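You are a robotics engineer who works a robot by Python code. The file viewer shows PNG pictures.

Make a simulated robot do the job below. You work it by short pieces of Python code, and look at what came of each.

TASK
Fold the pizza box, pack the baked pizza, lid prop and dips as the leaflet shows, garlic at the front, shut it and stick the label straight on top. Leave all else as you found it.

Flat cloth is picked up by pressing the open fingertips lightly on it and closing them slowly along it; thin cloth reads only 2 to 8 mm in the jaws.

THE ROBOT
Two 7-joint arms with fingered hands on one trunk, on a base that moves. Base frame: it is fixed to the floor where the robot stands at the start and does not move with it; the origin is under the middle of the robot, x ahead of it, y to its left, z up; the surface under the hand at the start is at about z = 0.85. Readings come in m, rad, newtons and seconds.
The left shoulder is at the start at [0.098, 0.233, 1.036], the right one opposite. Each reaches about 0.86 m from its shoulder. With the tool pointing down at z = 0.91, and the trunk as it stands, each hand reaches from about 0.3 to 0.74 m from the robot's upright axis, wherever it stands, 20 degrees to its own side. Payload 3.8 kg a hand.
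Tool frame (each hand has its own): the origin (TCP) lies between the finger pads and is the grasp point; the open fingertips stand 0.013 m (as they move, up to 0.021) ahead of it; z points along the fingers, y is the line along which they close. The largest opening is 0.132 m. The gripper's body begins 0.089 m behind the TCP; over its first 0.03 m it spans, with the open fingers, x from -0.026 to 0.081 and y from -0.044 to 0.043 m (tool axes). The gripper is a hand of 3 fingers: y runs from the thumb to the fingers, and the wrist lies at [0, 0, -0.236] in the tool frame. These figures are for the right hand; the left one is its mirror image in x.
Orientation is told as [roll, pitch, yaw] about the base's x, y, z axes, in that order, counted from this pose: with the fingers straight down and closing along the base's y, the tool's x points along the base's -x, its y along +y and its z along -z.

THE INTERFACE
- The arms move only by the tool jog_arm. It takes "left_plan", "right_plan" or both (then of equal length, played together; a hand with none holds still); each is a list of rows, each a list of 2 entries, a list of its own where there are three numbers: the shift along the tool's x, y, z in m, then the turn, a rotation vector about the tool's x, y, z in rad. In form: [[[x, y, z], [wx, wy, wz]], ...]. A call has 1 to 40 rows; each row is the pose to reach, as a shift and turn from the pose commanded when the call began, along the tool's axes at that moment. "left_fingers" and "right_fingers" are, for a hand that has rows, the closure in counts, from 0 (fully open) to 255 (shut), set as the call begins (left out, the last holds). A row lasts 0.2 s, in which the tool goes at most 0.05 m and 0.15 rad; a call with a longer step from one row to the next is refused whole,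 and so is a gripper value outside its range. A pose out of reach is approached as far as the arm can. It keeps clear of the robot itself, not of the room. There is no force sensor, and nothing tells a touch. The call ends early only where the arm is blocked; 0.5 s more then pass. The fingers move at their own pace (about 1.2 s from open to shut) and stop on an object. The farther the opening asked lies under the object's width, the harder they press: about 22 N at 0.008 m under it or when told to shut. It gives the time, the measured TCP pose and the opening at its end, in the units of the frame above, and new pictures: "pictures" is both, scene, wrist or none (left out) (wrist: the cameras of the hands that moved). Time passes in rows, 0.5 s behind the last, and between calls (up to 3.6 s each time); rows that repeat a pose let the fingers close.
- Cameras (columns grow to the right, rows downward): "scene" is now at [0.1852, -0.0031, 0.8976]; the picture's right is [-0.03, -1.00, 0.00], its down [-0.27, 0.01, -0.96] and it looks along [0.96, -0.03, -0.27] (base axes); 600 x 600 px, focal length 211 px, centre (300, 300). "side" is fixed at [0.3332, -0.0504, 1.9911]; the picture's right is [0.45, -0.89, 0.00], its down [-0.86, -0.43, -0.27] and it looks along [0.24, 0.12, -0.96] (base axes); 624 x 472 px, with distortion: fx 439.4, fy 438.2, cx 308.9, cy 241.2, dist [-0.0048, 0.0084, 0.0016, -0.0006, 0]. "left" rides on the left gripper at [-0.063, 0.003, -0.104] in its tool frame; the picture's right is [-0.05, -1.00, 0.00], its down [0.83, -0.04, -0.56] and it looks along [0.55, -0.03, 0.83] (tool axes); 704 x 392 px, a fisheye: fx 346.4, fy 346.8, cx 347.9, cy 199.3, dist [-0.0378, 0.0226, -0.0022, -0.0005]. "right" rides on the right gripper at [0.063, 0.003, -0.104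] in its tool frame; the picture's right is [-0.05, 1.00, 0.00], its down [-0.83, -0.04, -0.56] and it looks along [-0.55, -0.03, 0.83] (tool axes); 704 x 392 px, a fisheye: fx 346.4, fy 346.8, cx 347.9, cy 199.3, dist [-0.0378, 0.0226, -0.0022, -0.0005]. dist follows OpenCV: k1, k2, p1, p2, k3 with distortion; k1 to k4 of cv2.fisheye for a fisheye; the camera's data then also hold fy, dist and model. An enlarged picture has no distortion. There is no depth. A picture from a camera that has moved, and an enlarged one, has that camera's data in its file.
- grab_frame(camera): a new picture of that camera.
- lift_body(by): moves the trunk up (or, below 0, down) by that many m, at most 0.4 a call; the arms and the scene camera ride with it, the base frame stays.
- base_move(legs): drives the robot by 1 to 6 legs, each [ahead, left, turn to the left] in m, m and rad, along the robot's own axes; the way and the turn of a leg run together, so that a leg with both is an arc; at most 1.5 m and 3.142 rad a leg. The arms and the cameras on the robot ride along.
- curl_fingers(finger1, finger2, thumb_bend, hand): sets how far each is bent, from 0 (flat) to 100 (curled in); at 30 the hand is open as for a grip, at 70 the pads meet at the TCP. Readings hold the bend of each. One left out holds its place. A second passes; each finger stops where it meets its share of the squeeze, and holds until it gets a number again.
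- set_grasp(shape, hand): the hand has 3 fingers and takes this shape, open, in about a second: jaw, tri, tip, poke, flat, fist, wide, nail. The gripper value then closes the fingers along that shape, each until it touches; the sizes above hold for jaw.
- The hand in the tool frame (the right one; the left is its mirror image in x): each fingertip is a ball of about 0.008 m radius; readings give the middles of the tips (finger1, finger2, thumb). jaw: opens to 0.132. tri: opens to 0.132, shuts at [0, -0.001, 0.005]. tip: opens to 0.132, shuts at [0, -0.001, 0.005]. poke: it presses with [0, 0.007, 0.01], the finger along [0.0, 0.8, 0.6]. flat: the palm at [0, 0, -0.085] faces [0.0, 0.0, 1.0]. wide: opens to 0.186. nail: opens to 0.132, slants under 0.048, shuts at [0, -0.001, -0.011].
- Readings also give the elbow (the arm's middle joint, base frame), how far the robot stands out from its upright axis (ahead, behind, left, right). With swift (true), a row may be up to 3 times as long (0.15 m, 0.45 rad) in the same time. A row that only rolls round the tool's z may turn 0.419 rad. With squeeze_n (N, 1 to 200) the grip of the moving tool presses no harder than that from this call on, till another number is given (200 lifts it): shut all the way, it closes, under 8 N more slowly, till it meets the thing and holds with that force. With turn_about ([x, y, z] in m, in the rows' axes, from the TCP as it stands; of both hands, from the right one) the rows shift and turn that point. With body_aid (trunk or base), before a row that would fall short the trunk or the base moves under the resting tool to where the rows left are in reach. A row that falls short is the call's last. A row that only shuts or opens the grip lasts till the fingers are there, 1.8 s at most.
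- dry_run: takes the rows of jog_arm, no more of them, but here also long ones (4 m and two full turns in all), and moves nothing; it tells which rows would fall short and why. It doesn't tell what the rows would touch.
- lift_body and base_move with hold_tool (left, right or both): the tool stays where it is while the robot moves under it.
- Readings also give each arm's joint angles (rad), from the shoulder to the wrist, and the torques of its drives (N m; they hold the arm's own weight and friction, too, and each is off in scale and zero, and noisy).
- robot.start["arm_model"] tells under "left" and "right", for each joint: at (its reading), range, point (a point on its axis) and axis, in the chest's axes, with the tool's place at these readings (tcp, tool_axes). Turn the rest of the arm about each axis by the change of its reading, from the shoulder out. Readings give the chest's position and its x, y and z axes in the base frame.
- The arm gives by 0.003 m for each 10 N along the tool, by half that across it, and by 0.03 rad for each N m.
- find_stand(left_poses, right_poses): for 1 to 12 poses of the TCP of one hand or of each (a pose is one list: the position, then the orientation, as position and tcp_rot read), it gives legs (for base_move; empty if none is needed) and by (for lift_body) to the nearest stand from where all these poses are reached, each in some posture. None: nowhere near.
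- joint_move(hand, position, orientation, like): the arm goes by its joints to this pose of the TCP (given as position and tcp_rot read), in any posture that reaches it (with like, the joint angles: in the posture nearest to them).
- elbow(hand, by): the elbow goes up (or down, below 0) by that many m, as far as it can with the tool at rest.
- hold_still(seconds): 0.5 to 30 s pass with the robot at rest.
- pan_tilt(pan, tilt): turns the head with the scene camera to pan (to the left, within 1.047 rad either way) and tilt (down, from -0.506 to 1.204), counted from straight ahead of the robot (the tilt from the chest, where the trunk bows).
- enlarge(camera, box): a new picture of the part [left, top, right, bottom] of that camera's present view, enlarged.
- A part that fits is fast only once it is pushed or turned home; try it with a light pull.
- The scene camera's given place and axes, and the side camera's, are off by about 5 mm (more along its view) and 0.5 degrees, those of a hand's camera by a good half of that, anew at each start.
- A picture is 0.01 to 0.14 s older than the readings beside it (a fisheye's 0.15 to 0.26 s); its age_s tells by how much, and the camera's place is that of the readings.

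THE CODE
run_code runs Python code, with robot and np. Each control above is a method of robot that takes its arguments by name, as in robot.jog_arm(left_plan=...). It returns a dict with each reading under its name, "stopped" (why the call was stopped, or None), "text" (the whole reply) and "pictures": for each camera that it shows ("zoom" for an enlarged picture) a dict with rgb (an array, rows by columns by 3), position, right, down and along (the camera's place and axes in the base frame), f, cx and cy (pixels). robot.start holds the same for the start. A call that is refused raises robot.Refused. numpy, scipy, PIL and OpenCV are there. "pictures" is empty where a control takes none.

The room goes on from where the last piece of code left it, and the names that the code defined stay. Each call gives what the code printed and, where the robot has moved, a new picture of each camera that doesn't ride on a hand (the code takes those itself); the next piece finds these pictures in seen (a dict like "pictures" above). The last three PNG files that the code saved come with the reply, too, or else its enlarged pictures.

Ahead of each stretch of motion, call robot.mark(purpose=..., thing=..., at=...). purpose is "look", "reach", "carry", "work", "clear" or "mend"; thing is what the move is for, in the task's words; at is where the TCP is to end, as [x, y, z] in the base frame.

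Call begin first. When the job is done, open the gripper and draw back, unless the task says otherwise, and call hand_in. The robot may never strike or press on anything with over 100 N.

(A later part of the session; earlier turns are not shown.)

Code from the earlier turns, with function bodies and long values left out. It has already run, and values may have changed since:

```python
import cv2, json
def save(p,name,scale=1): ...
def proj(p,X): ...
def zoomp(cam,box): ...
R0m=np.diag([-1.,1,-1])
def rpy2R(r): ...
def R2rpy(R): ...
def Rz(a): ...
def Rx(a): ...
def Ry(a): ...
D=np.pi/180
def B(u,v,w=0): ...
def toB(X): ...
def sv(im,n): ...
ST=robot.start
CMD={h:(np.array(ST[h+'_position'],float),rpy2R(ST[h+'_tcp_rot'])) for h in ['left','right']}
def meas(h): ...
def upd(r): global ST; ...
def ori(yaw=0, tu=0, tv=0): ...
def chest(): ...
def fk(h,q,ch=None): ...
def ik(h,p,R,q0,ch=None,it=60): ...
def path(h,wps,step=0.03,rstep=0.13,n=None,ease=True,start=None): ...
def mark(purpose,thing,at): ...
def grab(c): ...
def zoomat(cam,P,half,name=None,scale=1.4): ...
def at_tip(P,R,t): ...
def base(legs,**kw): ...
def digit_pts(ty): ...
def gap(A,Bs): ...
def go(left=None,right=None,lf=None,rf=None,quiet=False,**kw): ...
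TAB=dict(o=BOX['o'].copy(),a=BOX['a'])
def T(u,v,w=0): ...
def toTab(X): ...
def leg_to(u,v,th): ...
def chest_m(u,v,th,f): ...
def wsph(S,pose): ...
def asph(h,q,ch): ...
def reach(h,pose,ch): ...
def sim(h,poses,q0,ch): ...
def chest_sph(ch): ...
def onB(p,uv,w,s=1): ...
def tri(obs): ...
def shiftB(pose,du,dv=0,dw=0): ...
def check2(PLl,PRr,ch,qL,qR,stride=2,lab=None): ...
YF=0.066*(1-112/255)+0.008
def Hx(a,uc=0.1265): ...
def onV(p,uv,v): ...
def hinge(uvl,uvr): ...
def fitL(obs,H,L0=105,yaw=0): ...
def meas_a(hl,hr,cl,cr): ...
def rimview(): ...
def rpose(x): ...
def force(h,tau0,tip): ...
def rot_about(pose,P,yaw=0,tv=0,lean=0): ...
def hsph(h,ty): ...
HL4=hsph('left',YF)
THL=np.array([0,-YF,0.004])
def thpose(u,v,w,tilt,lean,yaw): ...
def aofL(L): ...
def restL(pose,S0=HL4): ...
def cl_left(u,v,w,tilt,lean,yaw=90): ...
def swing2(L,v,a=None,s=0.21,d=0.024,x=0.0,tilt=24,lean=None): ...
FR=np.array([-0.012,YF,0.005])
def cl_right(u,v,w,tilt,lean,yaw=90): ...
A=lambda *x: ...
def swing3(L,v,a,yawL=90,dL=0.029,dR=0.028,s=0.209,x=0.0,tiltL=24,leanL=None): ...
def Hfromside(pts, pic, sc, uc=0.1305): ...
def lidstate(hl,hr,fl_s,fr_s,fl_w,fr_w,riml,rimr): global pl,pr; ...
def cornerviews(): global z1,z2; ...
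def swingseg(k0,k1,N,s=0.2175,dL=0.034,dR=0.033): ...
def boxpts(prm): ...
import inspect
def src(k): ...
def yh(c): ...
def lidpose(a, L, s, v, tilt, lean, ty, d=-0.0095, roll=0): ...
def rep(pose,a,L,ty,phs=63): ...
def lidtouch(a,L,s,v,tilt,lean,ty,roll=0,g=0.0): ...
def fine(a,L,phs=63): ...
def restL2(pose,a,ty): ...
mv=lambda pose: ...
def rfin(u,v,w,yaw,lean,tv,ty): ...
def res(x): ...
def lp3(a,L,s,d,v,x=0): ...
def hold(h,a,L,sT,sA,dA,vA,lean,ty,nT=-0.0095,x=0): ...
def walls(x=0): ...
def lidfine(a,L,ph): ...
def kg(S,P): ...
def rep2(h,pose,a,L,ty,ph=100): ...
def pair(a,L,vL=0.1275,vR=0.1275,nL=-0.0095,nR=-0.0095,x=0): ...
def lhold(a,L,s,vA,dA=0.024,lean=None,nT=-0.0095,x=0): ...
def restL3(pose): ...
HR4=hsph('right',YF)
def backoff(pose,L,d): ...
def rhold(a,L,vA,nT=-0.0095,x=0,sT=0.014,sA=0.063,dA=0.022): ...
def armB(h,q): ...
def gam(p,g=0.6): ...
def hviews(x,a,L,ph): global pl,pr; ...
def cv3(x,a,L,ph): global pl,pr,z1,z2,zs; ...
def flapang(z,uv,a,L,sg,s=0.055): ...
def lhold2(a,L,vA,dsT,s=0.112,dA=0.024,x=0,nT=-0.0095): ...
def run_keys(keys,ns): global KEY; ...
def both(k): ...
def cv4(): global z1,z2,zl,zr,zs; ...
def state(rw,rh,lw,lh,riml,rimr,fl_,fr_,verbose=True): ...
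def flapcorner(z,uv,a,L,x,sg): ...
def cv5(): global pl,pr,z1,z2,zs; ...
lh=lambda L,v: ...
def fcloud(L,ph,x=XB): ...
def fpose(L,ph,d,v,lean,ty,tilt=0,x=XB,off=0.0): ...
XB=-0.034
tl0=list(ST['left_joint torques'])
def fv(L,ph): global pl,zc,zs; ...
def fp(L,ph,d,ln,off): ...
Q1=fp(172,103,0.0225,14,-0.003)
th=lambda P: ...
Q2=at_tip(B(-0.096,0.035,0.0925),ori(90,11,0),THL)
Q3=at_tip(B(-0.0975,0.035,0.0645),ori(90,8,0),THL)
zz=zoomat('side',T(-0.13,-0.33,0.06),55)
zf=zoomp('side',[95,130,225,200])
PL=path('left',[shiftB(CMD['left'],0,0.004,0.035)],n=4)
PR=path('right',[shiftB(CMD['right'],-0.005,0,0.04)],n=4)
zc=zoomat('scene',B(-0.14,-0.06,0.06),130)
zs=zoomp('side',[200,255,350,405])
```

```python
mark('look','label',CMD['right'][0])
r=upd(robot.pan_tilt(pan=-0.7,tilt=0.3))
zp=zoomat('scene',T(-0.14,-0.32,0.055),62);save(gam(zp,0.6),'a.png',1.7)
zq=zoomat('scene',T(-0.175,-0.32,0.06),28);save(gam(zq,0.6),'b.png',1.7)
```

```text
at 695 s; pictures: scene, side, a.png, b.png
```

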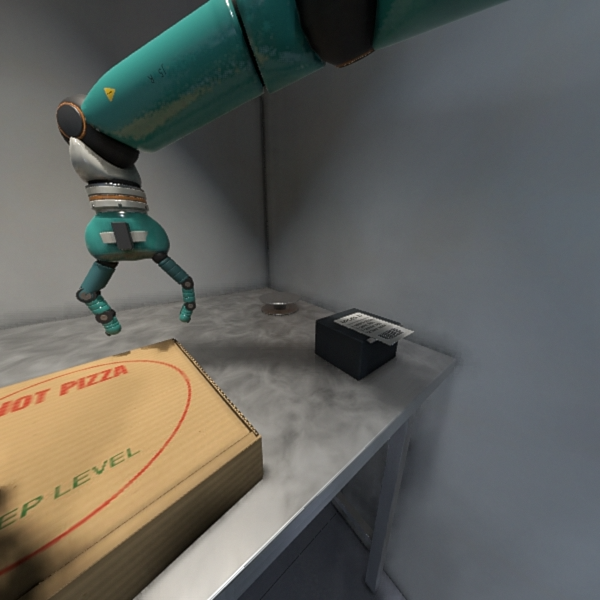

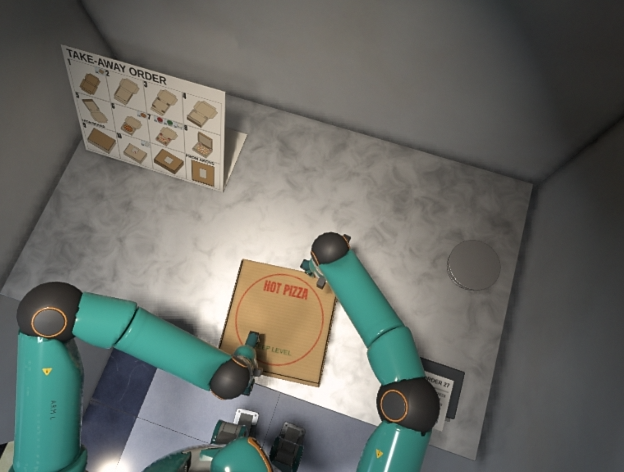

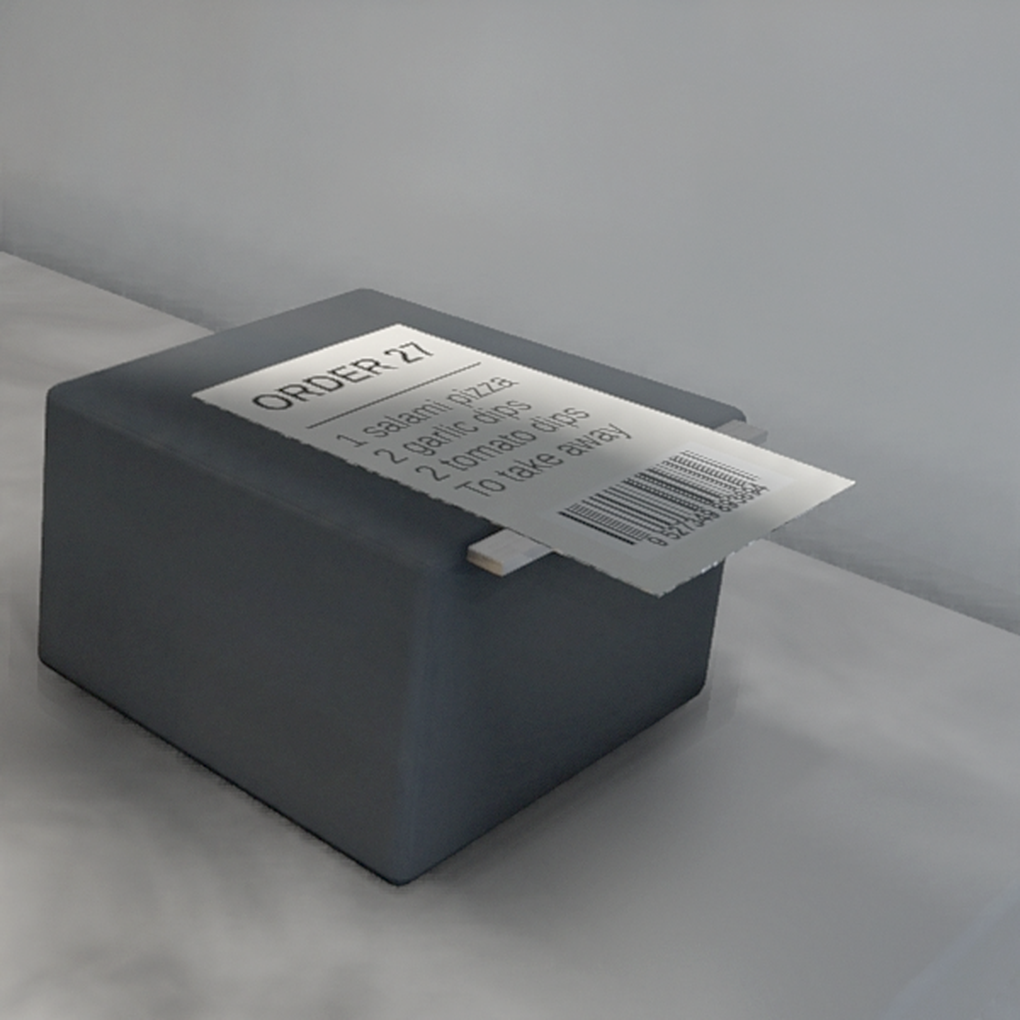

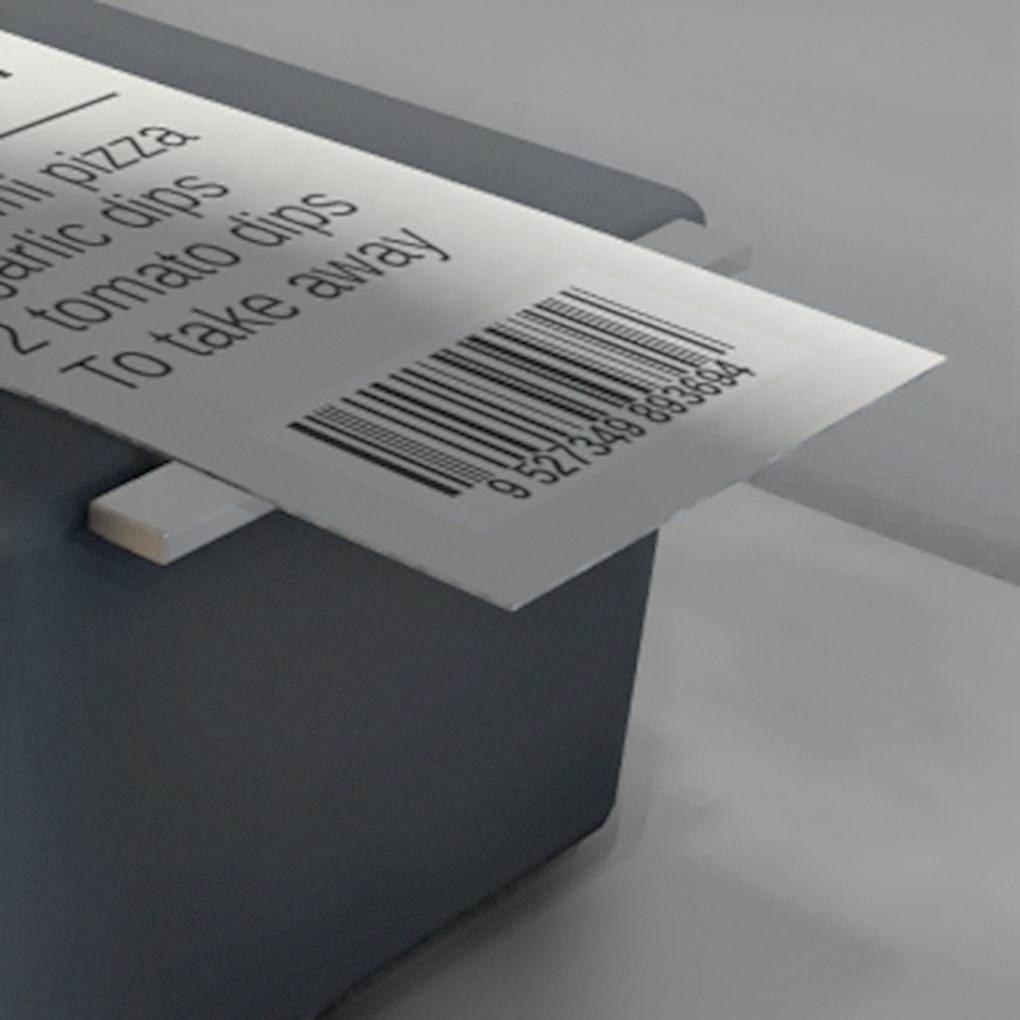

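```python
def triT(obs):
    X,res=tri(obs);return toTab(B(*X)).round(4),res
for nm,a_,b_ in (('farL',(191,393),(340,119)),('farR',(398,324),(591,202)),('nearR',(855,483),(500,598)),('lipR',(768,432),(559,527))):
    print(nm,*triT([(zp,A(*a_)/1.7),(zz,A(*b_)/1.4)]))
for w in (0.066,0.07):
    print(w,[toTab(B(*onB(zp,uv,w,1.7))).round(4) for uv in ((191,393),(398,324),(855,483),(658,596),(502,562),(468,549))])
    print('  side',[toTab(B(*onB(zz,uv,w,1.4))).round(4) for uv in ((340,119),(591,202),(500,598))])
print('printer foot',[toTab(B(*onB(zp,uv,0,1.7))).round(4) for uv in ((400,884),(42,662),(703,693))])
print('lid corners',[toTab(B(*onB(zs,uv,0.057,1.6))).round(4) for uv in ((340,22),(714,640))],'circle',[toTab(B(*onB(zs,uv,0.057,1.6))).round(4) for uv in ((303,318),(740,325),(527,97),(510,553))])
print(ST['trunk travel left (down, up)'],ST['stands out'])
```

```text
farL [-0.0808 -0.2817  0.0742] [0.0011 0.0011]
farR [-0.0799 -0.3583  0.0731] [0.0011 0.0011]
nearR [-0.1939 -0.3593  0.0717] [0.0011 0.0011]
lipR [-0.1699 -0.371   0.0715] [0.0012 0.0012]
0.066 [array([-0.0668, -0.2952,  0.066 ]), array([-0.0678, -0.3733,  0.066 ]), array([-0.1881, -0.3712,  0.066 ]), array([-0.1882, -0.2931,  0.066 ]), array([-0.1625, -0.2814,  0.066 ]), array([-0.1553, -0.2807,  0.066 ])]
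  side [array([-0.081 , -0.2844,  0.066 ]), array([-0.0802, -0.3612,  0.066 ]), array([-0.1951, -0.3617,  0.066 ])]
0.07 [array([-0.0733, -0.2881,  0.07  ]), array([-0.0743, -0.3643,  0.07  ]), array([-0.1916, -0.3623,  0.07  ]), array([-0.1917, -0.286 ,  0.07  ]), array([-0.1667, -0.2747,  0.07  ]), array([-0.1596, -0.274 ,  0.07  ])]
  side [array([-0.0813, -0.2835,  0.07  ]), array([-0.0805, -0.3599,  0.07  ]), array([-0.1949, -0.3604,  0.07  ])]
printer foot [array([-0.1603, -0.2614,  0.    ]), array([-0.055 , -0.2598,  0.    ]), array([-0.1614, -0.3747,  0.    ])]
lid corners [array([0.0375, 0.2102, 0.057 ]), array([-0.1848, -0.062 ,  0.057 ])] circle [array([-0.1067,  0.1745,  0.057 ]), array([-0.0422, -0.0283,  0.057 ]), array([0.0312, 0.1078, 0.057 ]), array([-0.1783,  0.0418,  0.057 ])]
[-0.475, 0.006] [0.646, 0.28, 0.368, 0.331]
at 695 s; pictures: none, as the robot has not moved
```

```python
print(np.round(digit_pts(0.008),3).tolist(),np.round(digit_pts(yh(195)),3).tolist())
RT_=Rz(TAB['a'])
def oriT(yaw,lean,head=0): return RT_@Rz(head*D)@Ry(-lean*D)@Rz(yaw*D)@R0m
def mvto(pose,stn):
    x0,y0,h0=ST['robot x, y, heading'];P1=T(*stn[:2]);h1=TAB['a']+stn[2]*D
    return (Rz(h1-h0)@(pose[0]-[x0,y0,0])+[P1[0],P1[1],0],Rz(h1-h0)@pose[1])
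TIP=A(0,0,0.005)
for stn in ((-0.70,0.13,0),(-0.72,0.14,-5)):
  ch=chest_m(*stn,1.0);s0=mvto(CMD['right'],stn)
  for yw in (90,270):
    pick=at_tip(T(-0.183,-0.3205,0.0715),oriT(yw,80),TIP);pre=(pick[0]-0.05*pick[1][:,2],pick[1]);place=at_tip(T(-0.118,0.069,0.10),oriT(yw,64,6.8),TIP)
    mid=(T(-0.24,-0.17,0.15),oriT((yw+170)/2,40))
    P=path('right',[mid,pre,pick],start=s0,step=0.04,rstep=0.14);n1=len(P);P+=path('right',[(pick[0]+A(0,0,0.06),pick[1]),(place[0]+A(0,0,0.04),place[1]),place],start=pick,step=0.04)
    a=sim('right',P,ST['right_joint angles'],ch);print(stn,yw,'n',n1,len(P),'maxerr %.3f minelbv %.3f'%(max(x[1] for x in a),min(x[2][1] for x in a)),'min|q6| %.2f'%min(abs(x[0][5]) for x in a))
    for i in (n1//3,2*n1//3,n1-1,len(P)-1): print('    ',a[i][0].round(1),a[i][2].round(2),'d %.2f'%reach('right',P[i],ch)[0])
```

```text
[[0.027, -0.088], [0.041, -0.036], [0.017, -0.014], [0.008, 0.005]] [[0.027, -0.088], [0.051, -0.04], [0.032, -0.014], [0.024, 0.005]]
(-0.7, 0.13, 0) 90 n 18 37 maxerr 0.046 minelbv -0.436 min|q6| 0.31
     [ 2.4  1.4 -2.4  2.3 -2.   0.7  0.6] [-0.51 -0.33  0.52] d 0.32
     [-0.3  1.3  0.2  2.2 -2.8  0.5  0.8] [-0.73 -0.43  0.25] d 0.32
     [-0.1  0.8  0.1  1.9 -2.8  0.3  0.5] [-0.72 -0.35  0.1 ] d 0.41
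     [ 2.2  0.4 -2.5  2.  -2.8  1.1  2.8] [-0.37 -0.06  0.48] d 0.40
(-0.7, 0.13, 0) 270 n 20 39 maxerr 0.050 minelbv -0.435 min|q6| 0.31
     [ 2.3  1.2 -2.3  2.2 -1.8  0.9 -0.5] [-0.47 -0.29  0.53] d 0.34
     [-0.2  1.2  0.1  2.4 -2.8  0.9 -1.8] [-0.71 -0.41  0.21] d 0.29
     [-0.1  0.8  0.1  1.9 -2.8  0.3 -2.6] [-0.72 -0.35  0.1 ] d 0.41
     [ 2.2  0.4 -2.5  2.  -2.8  1.1 -0.4] [-0.37 -0.06  0.48] d 0.40
(-0.72, 0.14, -5) 90 n 18 37 maxerr 0.054 minelbv -0.426 min|q6| 0.30
     [ 2.3  1.3 -2.4  2.1 -1.9  0.6  0.6] [-0.54 -0.31  0.52] d 0.35
     [ 0.   1.4 -0.2  2.1 -2.8  0.5  0.9] [-0.73 -0.42  0.26] d 0.36
     [ 0.1  0.8 -0.   1.8 -2.8  0.3  0.5] [-0.72 -0.34  0.11] d 0.44
     [ 2.2  0.3 -2.5  1.8 -2.8  1.   2.7] [-0.41 -0.07  0.47] d 0.43
(-0.72, 0.14, -5) 270 n 21 40 maxerr 0.047 minelbv -0.423 min|q6| 0.30
     [ 2.3  1.2 -2.3  2.1 -1.9  0.8 -0.6] [-0.51 -0.29  0.52] d 0.36
     [ 0.1  1.3 -0.2  2.2 -2.8  0.8 -1.8] [-0.72 -0.41  0.22] d 0.33
     [ 0.1  0.8 -0.   1.8 -2.8  0.3 -2.6] [-0.72 -0.34  0.11] d 0.44
     [ 2.2  0.3 -2.5  1.8 -2.8  1.  -0.4] [-0.41 -0.07  0.47] d 0.43
at 695 s; pictures: none, as the robot has not moved
```

```python
def poses(yw):
    pick=at_tip(T(-0.183,-0.3205,0.0715),oriT(yw,80),TIP);pre=(pick[0]-0.045*pick[1][:,2],pick[1]);place=at_tip(T(-0.118,0.069,0.10),oriT(yw,64,6.8),TIP)
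    return pre,pick,place
for stn in ((-0.68,0.13,0),(-0.72,0.13,-5)):
  ch=chest_m(*stn,1.0)
  for yw in (90,270):
    pre,pick,place=poses(yw)
    for q0 in ([2.0,0.7,-2.2,1.9,0.3,-1.0,-0.6 if yw==90 else 2.4],[0.0,0.35,0,1.7,0,-0.3,-2.4 if yw==90 else 0.7]):
        q,e,pts=ik('right',*pre,q0,ch,it=200)
        P=path('right',[pick],start=pre);n1=len(P);P+=path('right',[(pick[0]+A(0,0,0.05),pick[1]),(place[0]+A(0,0,0.04),place[1]),place],start=pick,step=0.04)
        a=sim('right',P,q,ch);hs=np.r_[chest_sph(ch),[[*toTab(ch[0]+ch[1]@A(0.185,0,-0.09)),0.062]]]
        gb=min(gap(np.r_[asph('right',x[0],ch)[7:],wsph(HR4,p)],hs) for x,p in zip(a,P))
        print(stn,yw,'e %.3f max %.3f minelbv %.3f body %.3f'%(e,max(x[1] for x in a),min(x[2][1] for x in a),gb),'\n   ',q.round(1),toTab(pts[3]).round(2),a[n1-1][0].round(1),a[-1][0].round(1),a[-1][2].round(2))
print(np.round(ST['right_joint angles'],2))
```

```text
(-0.68, 0.13, 0) 90 e 0.000 max 0.000 minelbv -0.410 body 0.093 
    [ 1.6  1.6 -2.5  2.1 -1.  -1.2 -0.4] [-0.55 -0.41  0.39] [ 1.6  1.5 -2.5  2.  -0.9 -1.2 -0.4] [ 1.9  0.7 -2.1  2.   0.3 -1.3 -0.9] [-0.34 -0.17  0.41]
(-0.68, 0.13, 0) 90 e 0.000 max 0.000 minelbv -0.384 body 0.093 
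    [-0.3  0.8  0.2  2.1  0.1 -0.3 -2.4] [-0.76 -0.35  0.13] [-0.2  0.8  0.1  2.   0.1 -0.3 -2.4] [ 0.7  0.3 -0.6  2.  -0.2 -1.4 -2.4] [-0.47 -0.18  0.07]
(-0.68, 0.13, 0) 270 e 0.000 max 0.000 minelbv -0.410 body 0.093 
    [ 1.6  1.6 -2.5  2.1 -1.  -1.2  2.7] [-0.55 -0.41  0.39] [ 1.6  1.5 -2.5  2.  -0.9 -1.2  2.8] [ 1.9  0.7 -2.1  2.   0.3 -1.3  2.3] [-0.34 -0.17  0.41]
(-0.68, 0.13, 0) 270 e 0.000 max 0.000 minelbv -0.382 body 0.092 
    [-0.3  0.8  0.2  2.1  0.2 -0.3  0.7] [-0.76 -0.35  0.13] [-0.2  0.8  0.1  2.   0.2 -0.3  0.7] [ 0.7  0.3 -0.6  2.  -0.2 -1.4  0.8] [-0.48 -0.18  0.06]
(-0.72, 0.13, -5) 90 e 0.000 max 0.000 minelbv -0.390 body 0.100 
    [ 1.7  1.4 -2.5  2.  -0.9 -1.1 -0.4] [-0.56 -0.4   0.39] [ 1.7  1.3 -2.5  1.8 -0.8 -1.1 -0.3] [ 2.   0.5 -2.2  1.8  0.3 -1.  -0.8] [-0.39 -0.15  0.43]
(-0.72, 0.13, -5) 90 e 0.000 max 0.000 minelbv -0.382 body 0.089 
    [-0.   0.9  0.   2.   0.2 -0.3 -2.4] [-0.76 -0.36  0.12] [ 0.1  0.9 -0.1  1.8  0.2 -0.3 -2.5] [ 0.8  0.3 -0.6  1.8 -0.1 -1.2 -2.4] [-0.51 -0.17  0.09]
(-0.72, 0.13, -5) 270 e 0.000 max 0.000 minelbv -0.388 body 0.099 
    [ 1.7  1.4 -2.5  2.  -0.9 -1.1  2.8] [-0.56 -0.39  0.39] [ 1.7  1.3 -2.5  1.8 -0.8 -1.1  2.8] [ 2.   0.5 -2.2  1.8  0.3 -1.   2.4] [-0.4  -0.14  0.43]
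(-0.72, 0.13, -5) 270 e 0.000 max 0.000 minelbv -0.380 body 0.087 
    [-0.   0.9  0.   2.   0.2 -0.3  0.7] [-0.76 -0.36  0.12] [ 0.1  0.9 -0.1  1.8  0.2 -0.3  0.7] [ 0.8  0.3 -0.6  1.8 -0.1 -1.2  0.8] [-0.51 -0.17  0.09]
[ 1.99  0.56 -1.96  1.11 -0.97  1.27 -0.62]
at 695 s; pictures: none, as the robot has not moved
```

```python
pre,pick,place=poses(90)
lpress=at_tip(T(-0.026,0.08,0.07),RT_@Rz(6.8*D)@Rx(-33*D)@Ry(-28*D)@Rz(90*D)@R0m,FR)
for stn in ((-0.72,0.16,-15),(-0.74,0.18,-15),(-0.72,0.20,-15),(-0.74,0.17,-22),(-0.72,0.20,-25),(-0.76,0.2,-25)):
    ch=chest_m(*stn,1.0);q,e,pts=ik('right',*pre,[1.9,0.9,-2.3,1.7,-0.7,-1.0,-0.5],ch,it=200)
    P=path('right',[pick],start=pre);n1=len(P);P+=path('right',[(pick[0]+A(0,0,0.05),pick[1]),(place[0]+A(0,0,0.04),place[1]),place],start=pick,step=0.04)
    a=sim('right',P,q,ch);ql,el,pl_=ik('left',*lpress,ST['left_joint angles'],ch,it=200)
    print(stn,'err %.3f minelbv %.3f d %.2f'%(max(x[1] for x in a),min(x[2][1] for x in a),reach('right',pick,ch)[0]),q.round(1),a[-1][0].round(1),a[-1][2].round(2),'| L d %.3f'%reach('left',lpress,ch)[0],ql.round(1),toTab(pl_[3]).round(2),'gap %.3f'%gap(np.r_[asph('right',a[-1][0],ch),wsph(hsph('right',0.008),place)],np.r_[asph('left',ql,ch),wsph(HL4,lpress)]))
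```

```text
(-0.72, 0.16, -15) err 0.000 minelbv -0.352 d 0.48 [ 1.7  1.2 -2.5  1.8 -0.9 -1.  -0.3] [ 2.1  0.4 -2.2  1.7  0.3 -0.9 -0.7] [-0.44 -0.11  0.44] | L d 0.556 [ 1.7  0.8 -1.7  1.2 -1.6  0.5  1.4] [-0.3   0.4   0.37] gap 0.033
(-0.74, 0.18, -15) err 0.000 minelbv -0.329 d 0.50 [ 1.7  1.2 -2.4  1.7 -1.  -0.9 -0.2] [ 2.1  0.4 -2.3  1.6  0.2 -0.8 -0.7] [-0.46 -0.09  0.44] | L d 0.582 [ 1.7  0.7 -1.7  1.  -1.5  0.6  1.3] [-0.32  0.39  0.35] gap 0.033
(-0.72, 0.2, -15) err 0.000 minelbv -0.318 d 0.50 [ 1.7  1.3 -2.5  1.7 -1.  -1.  -0.1] [ 2.1  0.4 -2.3  1.7  0.2 -0.8 -0.6] [-0.44 -0.1   0.45] | L d 0.571 [ 1.7  0.7 -1.7  1.1 -1.6  0.6  1.4] [-0.3   0.4   0.36] gap 0.033
(-0.74, 0.17, -22) err 0.000 minelbv -0.327 d 0.52 [ 1.7  1.  -2.4  1.6 -0.9 -0.9 -0.2] [ 2.1  0.2 -2.3  1.5  0.2 -0.7 -0.6] [-0.48 -0.08  0.43] | L d 0.550 [ 1.7  0.9 -1.8  1.2 -1.6  0.5  1.5] [-0.3   0.4   0.38] gap 0.033
(-0.72, 0.2, -25) err 0.000 minelbv -0.303 d 0.53 [ 1.7  1.  -2.4  1.5 -1.  -0.9 -0.1] [ 2.1  0.2 -2.3  1.6  0.1 -0.7 -0.6] [-0.48 -0.07  0.44] | L d 0.531 [ 1.7  0.9 -1.8  1.3 -1.8  0.5  1.7] [-0.27  0.42  0.39] gap 0.033
(-0.76, 0.2, -25) err 0.000 minelbv -0.288 d 0.56 [ 1.7  0.9 -2.3  1.4 -1.  -0.8 -0. ] [ 2.1  0.1 -2.4  1.4  0.2 -0.6 -0.5] [-0.51 -0.05  0.43] | L d 0.567 [ 1.7  0.9 -1.8  1.1 -1.6  0.5  1.4] [-0.31  0.4   0.37] gap 0.033
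at 695 s; pictures: none, as the robot has not moved
```

```python
STN=(-0.73,0.17,-16);ch=chest_m(*STN,1.0)
pre2=(T(-0.275,-0.315,0.10),pick[1]);qT,e,pts=ik('right',*pre2,[1.9,0.9,-2.3,1.7,-0.7,-1.0,-0.5],ch,it=200);print(qT.round(2),e,toTab(pts[3]).round(2))
q0=np.array(ST['right_joint angles'])
PRN=np.array([[u,v,w] for u in np.linspace(-0.195,-0.053,15) for v in np.linspace(-0.385,-0.26,13) for w in (0.04,0.072)])
BX=np.array([toTab(B(u+XB,v,0.058)) for u in np.linspace(-0.13,0.13,20) for v in np.linspace(-0.13,0.13,20)])
for t in np.linspace(0,1,9):
    pp,RR,pts,_=fk('right',q0+(qT-q0)*t,ch);S=wsph(HR4,(pp,RR));print(toTab(pp).round(3),toTab(pts[3]).round(2),'printer %.0f box %.0f low %.3f'%(kg(S,PRN),kg(S,BX),(S[:,2]-S[:,3]).min()))
print(leg_to(*STN))
```

```text
[ 1.77  1.32 -2.51  1.9  -0.97 -0.99 -0.29] 1.0821435154047536e-05 [-0.64 -0.36  0.41]
[-0.218 -0.062  0.105] [-0.47 -0.17  0.43] printer 146 box 30 low 0.089
[-0.195 -0.086  0.077] [-0.48 -0.2   0.43] printer 111 box 10 low 0.058
[-0.18  -0.111  0.057] [-0.49 -0.23  0.43] printer 78 box 3 low 0.030
[-0.172 -0.138  0.045] [-0.51 -0.26  0.42] printer 54 box 31 low 0.010
[-0.173 -0.168  0.042] [-0.53 -0.28  0.42] printer 36 box 65 low -0.000
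[-0.183 -0.2    0.046] [-0.56 -0.31  0.41] printer 26 box 104 low -0.001
[-0.203 -0.236  0.058] [-0.58 -0.33  0.41] printer 20 box 146 low 0.007
[-0.233 -0.274  0.076] [-0.61 -0.35  0.41] printer 37 box 196 low 0.022
[-0.275 -0.315  0.1  ] [-0.64 -0.36  0.41] printer 75 box 238 low 0.038
[-0.23017353821798034, 0.09540730279461784, -0.3171356816555577]
at 695 s; pictures: none, as the robot has not moved
```

```python
pre2=(T(-0.28,-0.315,0.135),pick[1]);qT,e,pts=ik('right',*pre2,qT,ch,it=200)
mark('reach','label',pre2[0])
r=base([leg_to(*STN)]);ch=chest()
up=(T(-0.25,-0.12,0.20),oriT(135,18,-5));lwait=(lpress[0]+RT_@A(-0.07,0.12,0.075),lpress[1])
PR=path('right',[up],step=0.04,rstep=0.14);PL=path('left',[(T(-0.27,0.2,0.16),RT_@Rx(-18*D)@Ry(-18*D)@Rz(88*D)@R0m),lwait],step=0.04);n=max(len(PL),len(PR))
PR=path('right',[up],n=n);qL1,qR1=check2(PL,PR,ch,ST['left_joint angles'],ST['right_joint angles'],5)
qT,e,pts=ik('right',*pre2,qT,ch,it=200);print(qT.round(2),e)
for t in np.linspace(0,1,6):
    pp,RR,pts,_=fk('right',qR1+(qT-qR1)*t,ch);S=wsph(HR4,(pp,RR));print(toTab(pp).round(3),toTab(pts[3]).round(2),'printer %.0f box %.0f low %.3f'%(kg(S,PRN),kg(S,BX),(S[:,2]-S[:,3]).min()))
print(min(kg(wsph(HL4,p),BX) for p in PL))
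```

```text
stopped: None
stand [-0.727  0.168] -15.9 out [0.646, 0.28, 0.368, 0.332]
0 R e0.000 d0.552 [-0.47 -0.18  0.44] [ 2.   0.6 -2.   1.2 -1.   1.2 -0.6] | L e0.000 d0.319 [-0.34  0.4   0.49] [ 2.1  0.9 -1.8  2.3 -1.6  1.   1.9] gap 0.152 body 0.058 minv -0.228 leaf 0.575
5 R e0.000 d0.497 [-0.52 -0.22  0.5 ] [ 2.2  0.8 -2.   1.5 -1.1  1.  -0.3] | L e0.000 d0.339 [-0.39  0.55  0.47] [ 2.   1.3 -1.9  2.2 -1.7  0.8  1.7] gap 0.227 body 0.133 minv -0.273 leaf 0.432
10 R e0.000 d0.452 [-0.57 -0.25  0.53] [ 2.3  1.  -2.1  1.7 -1.2  0.9  0. ] | L e0.000 d0.463 [-0.36  0.53  0.44] [ 1.9  1.2 -1.8  1.7 -1.7  0.6  1.5] gap 0.242 body 0.148 minv -0.299 leaf 0.293
[ 1.88  1.4  -2.53  1.97 -0.95 -0.92 -0.32] 2.3511982758715155e-05
[-0.25 -0.12  0.2 ] [-0.57 -0.25  0.53] printer 163 box 140 low 0.174
[-0.235 -0.123  0.162] [-0.58 -0.28  0.51] printer 126 box 113 low 0.127
[-0.225 -0.141  0.14 ] [-0.59 -0.3   0.49] printer 98 box 101 low 0.098
[-0.224 -0.18   0.131] [-0.61 -0.33  0.46] printer 66 box 116 low 0.083
[-0.24  -0.24   0.131] [-0.64 -0.35  0.45] printer 46 box 165 low 0.078
[-0.28  -0.315  0.135] [-0.67 -0.36  0.43] printer 80 box 242 low 0.073
76.43652622484498
at 697 s; pictures: scene, side
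```

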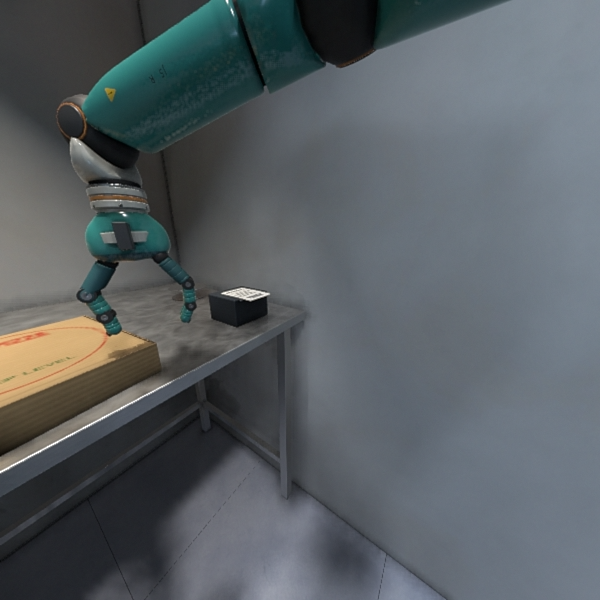

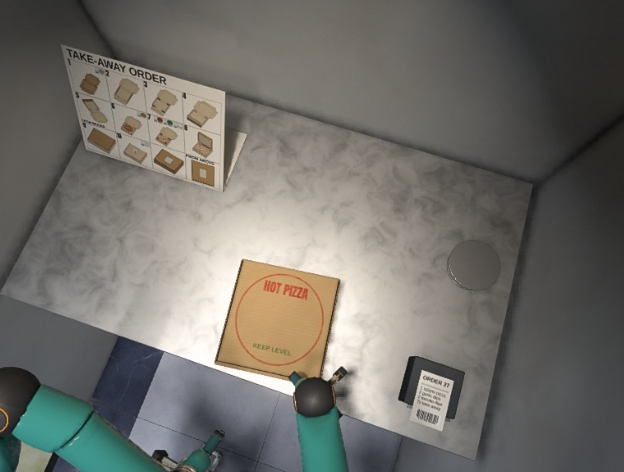

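```python
zbox=zoomp('side',[200,250,350,400]);save(zbox,'a.png',1.6);zlab=zoomat('side',T(-0.13,-0.32,0.07),50);save(zlab,'b.png',1.4)
up=(T(-0.285,-0.13,0.20),oriT(130,20,-5));PR=path('right',[up],n=len(PL))
go(left=PL,right=PR,rf=190,quiet=True)
q0=np.array(ST['right_joint angles']);qT,e,pts=ik('right',*pre2,qT,chest(),it=200)
gs=[kg(wsph(HR4,fk('right',q0+(qT-q0)*t)[:2]),PRN) for t in np.linspace(0,1,9)];print(q0.round(2),qT.round(2),np.round(gs));assert min(gs)>35
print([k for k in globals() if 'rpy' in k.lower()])
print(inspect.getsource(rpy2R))
```

```text
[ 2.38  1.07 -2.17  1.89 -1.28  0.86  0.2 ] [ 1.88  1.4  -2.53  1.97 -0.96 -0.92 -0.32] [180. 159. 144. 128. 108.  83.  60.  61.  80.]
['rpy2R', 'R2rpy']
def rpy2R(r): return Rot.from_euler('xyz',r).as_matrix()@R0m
at 700 s; pictures: scene, side, a.png, b.png
```

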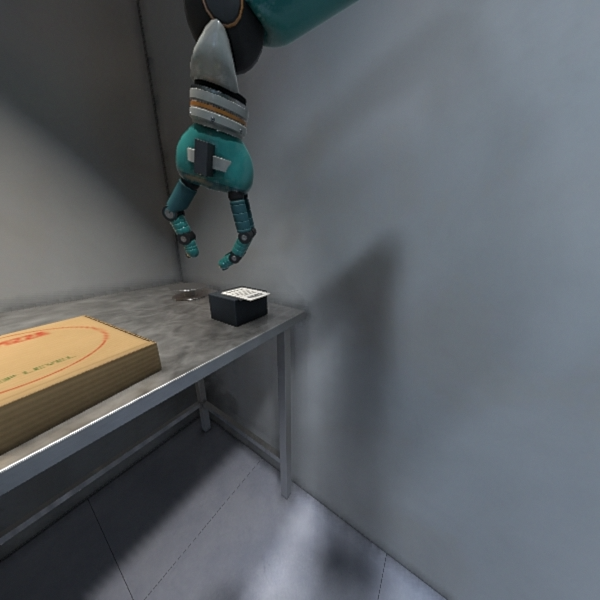

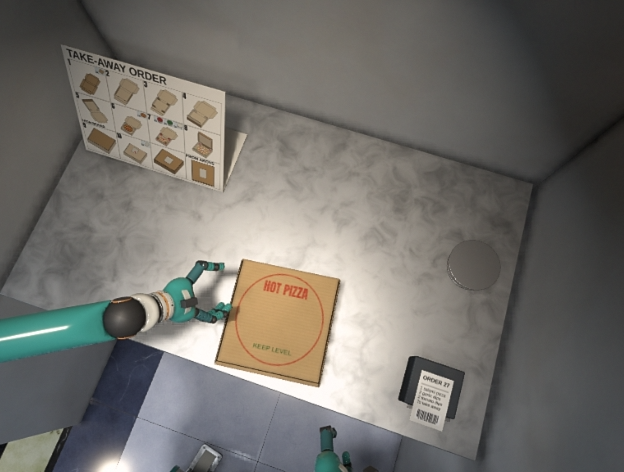

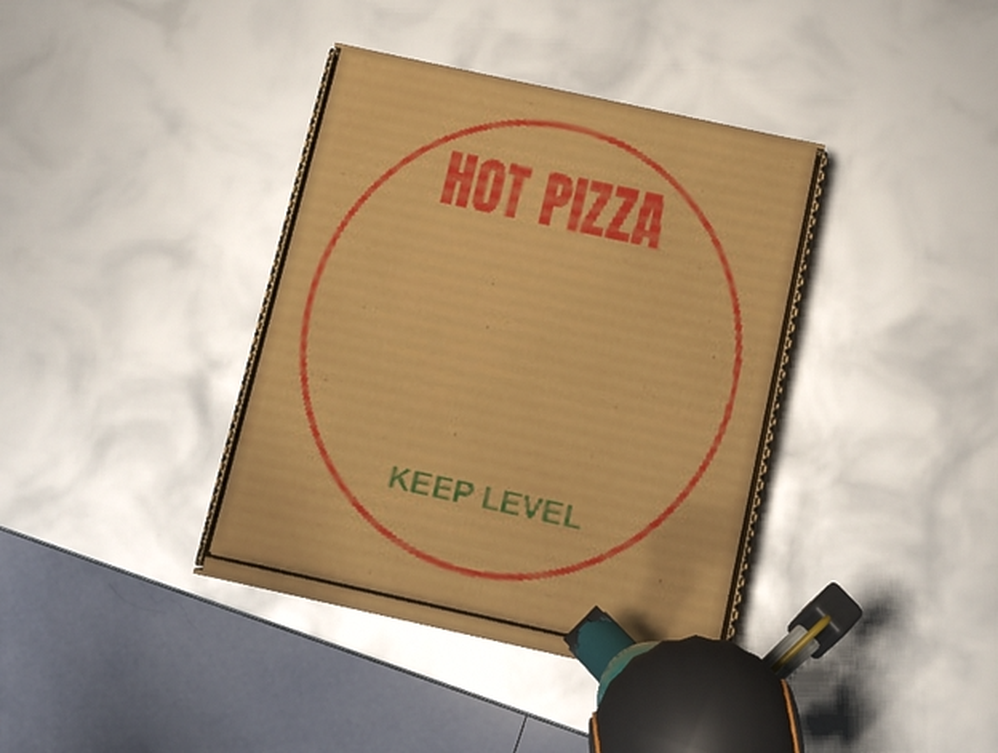

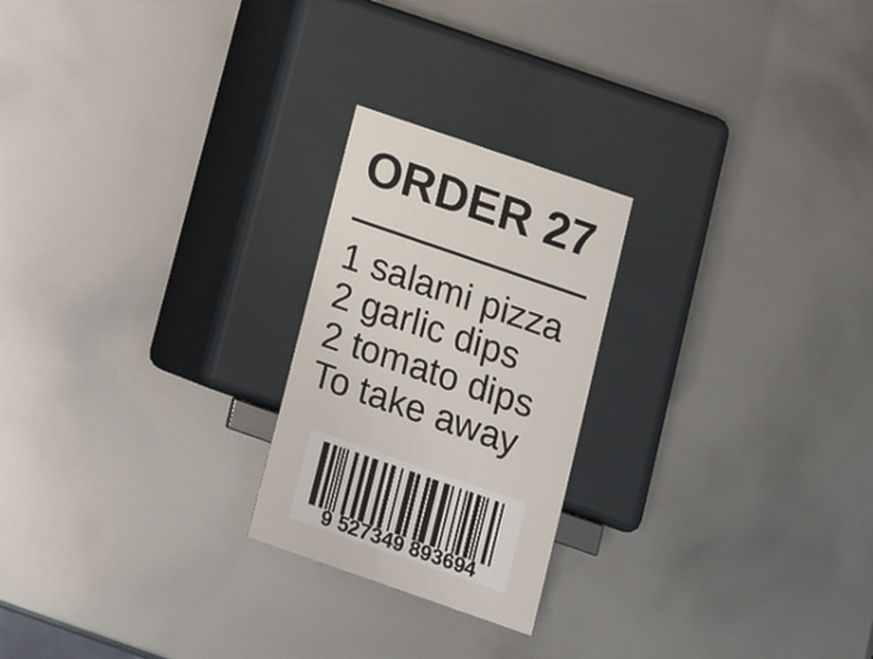

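```python
r=upd(robot.joint_move(hand='right',position=[float(x) for x in pre2[0]],orientation=[float(x) for x in R2rpy(pre2[1])],like=[float(x) for x in qT]));print(r['stopped'],np.round(ST['right_joint angles'],2),toTab(ST['right_elbow']).round(2))
CMD['right']=pre2
e=np.linalg.norm(meas('right')[0]-pre2[0]);assert e<0.006 and ST['right_joint angles'][5]<0,e
LC4=[toTab(B(*onB(zlab,uv,0.0715,1.4))) for uv in ((357,104),(633,199),(531,635),(247,536))];print(np.round(LC4,4))
pick=at_tip(T(-0.1835,-0.321,0.0715),oriT(90,80),TIP);pre=(pick[0]+RT_@A(-0.04,0,0.002),pick[1])
PR=path('right',[pre],n=6);go(right=PR)
pr=grab('right');sv(gam(pr,0.6)['rgb'],'a.png');zr=zoomat('right',T(-0.185,-0.32,0.0715),170);save(gam(zr,0.6),'b.png',1.4)
zp=zoomat('scene',T(-0.19,-0.32,0.07),40);save(gam(zp,0.6),'c.png',1.5)
```

```text
None [ 1.67  1.51 -2.23  1.98 -0.96 -0.78 -0.44] [-0.7  -0.38  0.4 ]
[[-0.0809 -0.2833  0.0715]
 [-0.081  -0.3595  0.0715]
 [-0.1951 -0.3595  0.0715]
 [-0.1954 -0.2833  0.0715]]
right B [-224.4 -376.8   75.6] err [1.1 0.6 1.2] roterr [0.1 0.1 0.1] w 0.0341 elb [-640. -380.  350.] q [ 1.49  1.29 -2.11  1.7  -0.99 -0.81 -0.34]
    tips(B) [[-224.5, -388.3, 50.9], [-222.0, -365.2, 50.5], [-216.2, -378.1, 100.6]] tq [11.56, 5.5, 5.29, -1.17, -0.18, -0.89, -0.03]
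at 704 s; pictures: scene, side, a.png, b.png, c.png
```

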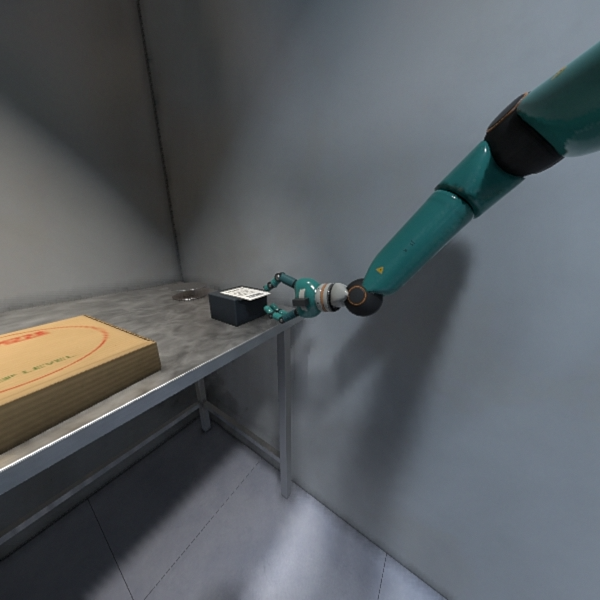

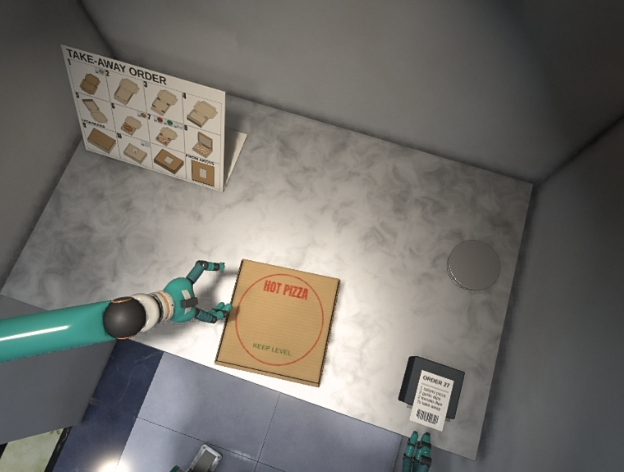

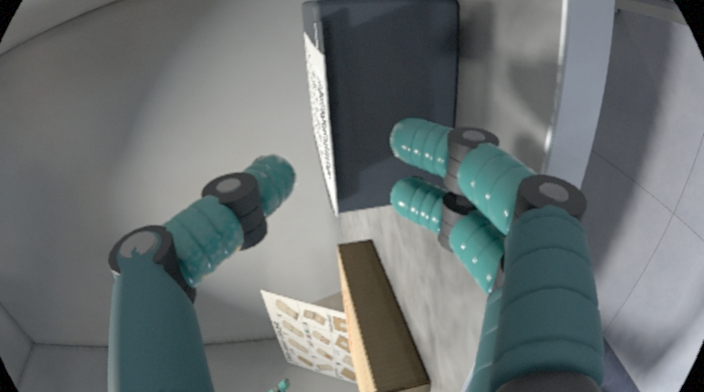

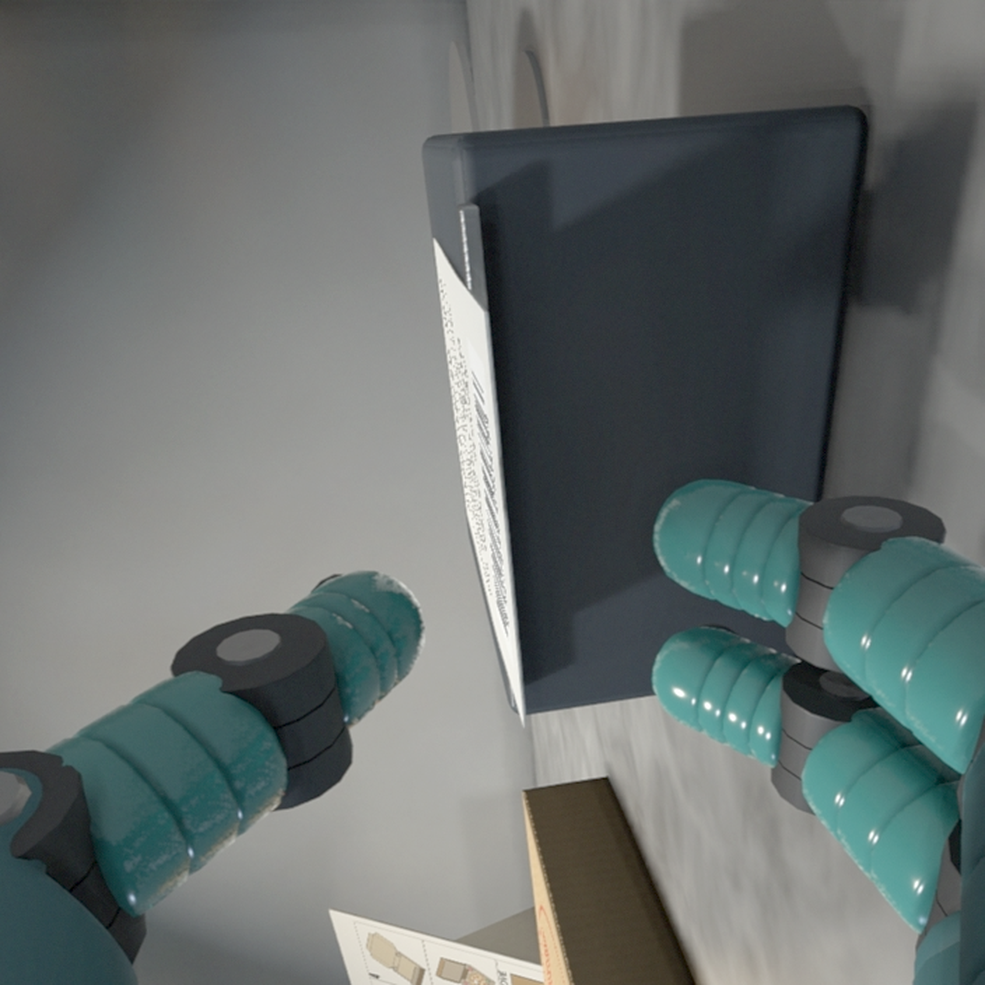

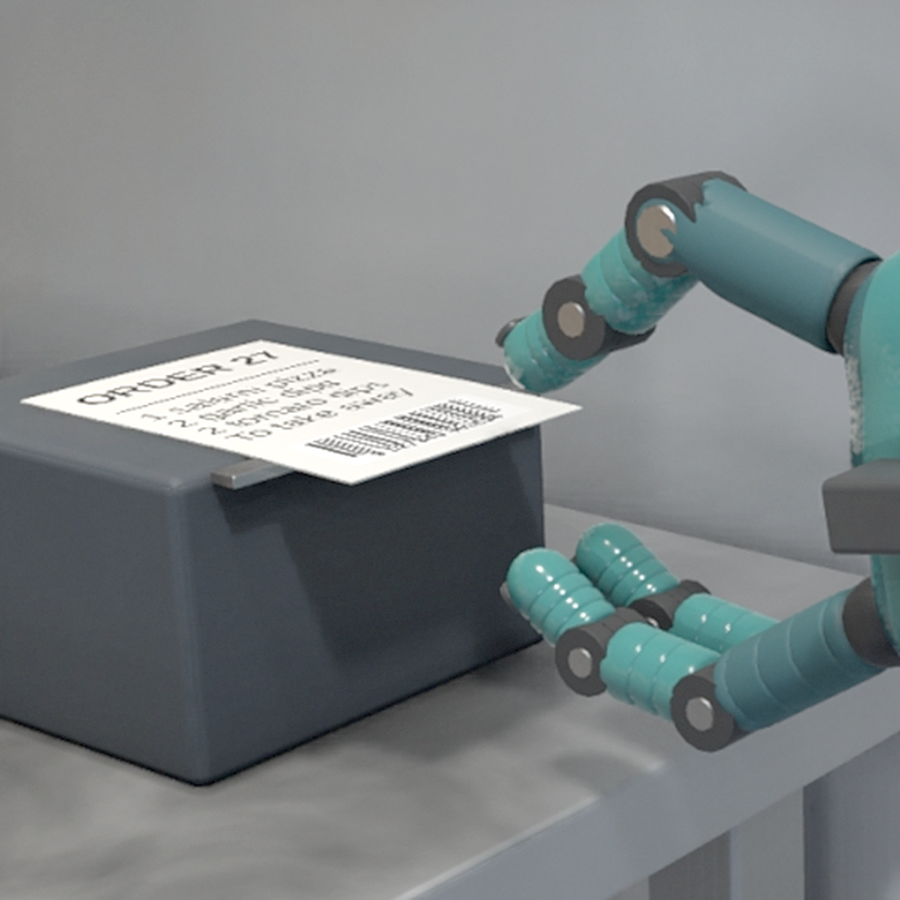

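```python
for nm,a_,b_ in (('nearR',(487,311),(531,635)),('nearL',(525,727),(247,536)),('farR',(434,238),(633,199)),('lipR',(470,206),(597,556))):
    print(nm,*triT([(zr,A(*a_)/1.4),(zlab,A(*b_)/1.4)]))
print('scene',triT([(zr,A(487,311)/1.4),(zp,A(583,407)/1.5)]),triT([(zr,A(525,727)/1.4),(zp,A(351,485)/1.5)]))
p,R=meas('right');print([toTab(p+R@np.array(t)).round(4) for t in ST['right_fingertips']],toTab(ST['right_elbow']).round(3))
S=wsph(hsph('right',yh(190)),pick);print('lowest',(S[:,2]-S[:,3])[S[:,0]>-0.25].min())
```

```text
nearR [-0.1949 -0.3598  0.0732] [0.0007 0.0007]
nearL [-0.1956 -0.2823  0.0735] [0.0006 0.0006]
farR [-0.0811 -0.3594  0.0742] [0.0007 0.0007]
lipR [-0.1709 -0.372   0.072 ] [0.0008 0.0008]
scene (array([-0.1923, -0.3599,  0.0729]), array([0.0002, 0.0002])) (array([-0.1951, -0.2812,  0.0734]), array([0.0001, 0.0001]))
[array([-0.2263, -0.3317,  0.0509]), array([-0.2262, -0.3085,  0.0505]), array([-0.2191, -0.3207,  0.1006])] [-0.641 -0.366  0.35 ]
lowest 0.017554532684370856
at 704 s; pictures: none, as the robot has not moved
```

```python
pick=at_tip(T(-0.1848,-0.3212,0.0728),oriT(90,80),TIP)
mark('reach','label',pick[0])
go(right=path('right',[pick],n=5),quiet=True)
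go(right=[pick],rf=255,squeeze_n=12);print(ST['right_fingertips'])
zp=zoomat('scene',T(-0.16,-0.32,0.08),45);save(gam(zp,0.6),'a.png',1.4)
l1=(pick[0]+RT_@A(-0.006,0,0.035),pick[1])
mark('carry','label',l1[0])
go(right=path('right',[l1],n=5));print(ST['right_fingertips'])
zp=zoomat('scene',T(-0.16,-0.32,0.09),45);save(gam(zp,0.6),'b.png',1.4);zr=zoomp('right',[150,0,542,392]);zs=zoomat('side',T(-0.15,-0.32,0.09),55)
sv(np.hstack([cv2.resize(gam(zr,0.6)['rgb'],(600,600)),cv2.resize(zs['rgb'],(795,600))]),'c.png')
```

```text
right B [-186.9 -382.7   74.8] err [ 0.1 -1.   1.1] roterr [ 0.3 -0.   0.1] w 0.0008 elb [-612. -372.  340.] q [ 1.48  1.2  -2.07  1.57 -0.97 -0.74 -0.3 ]
    tips(B) [[-185.3, -395.6, 70.3], [-182.7, -370.8, 69.3], [-182.6, -383.7, 82.3]] tq [12.33, 5.81, 4.64, -1.08, -0.22, -0.56, 0.07]
[[0.0127, 0.0039, 0.0036], [-0.0122, 0.005, 0.0039], [0.0005, -0.0081, 0.003]]
right B [-194.2 -381.6  108.8] err [-1.2 -0.5  0.1] roterr [ 0.3  0.2 -0.1] w 0.0 elb [-633. -379.  364.] q [ 1.55  1.28 -2.06  1.66 -0.93 -0.7  -0.36]
    tips(B) [[-192.7, -394.5, 104.3], [-190.0, -369.7, 103.3], [-190.0, -382.2, 116.4]] tq [12.43, 5.16, 5.74, -1.23, -0.34, -0.77, 0.04]
[[0.0127, 0.0039, 0.0036], [-0.0122, 0.005, 0.0039], [0.0002, -0.0082, 0.0029]]
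at 709 s; pictures: scene, side, a.png, b.png, c.png
```

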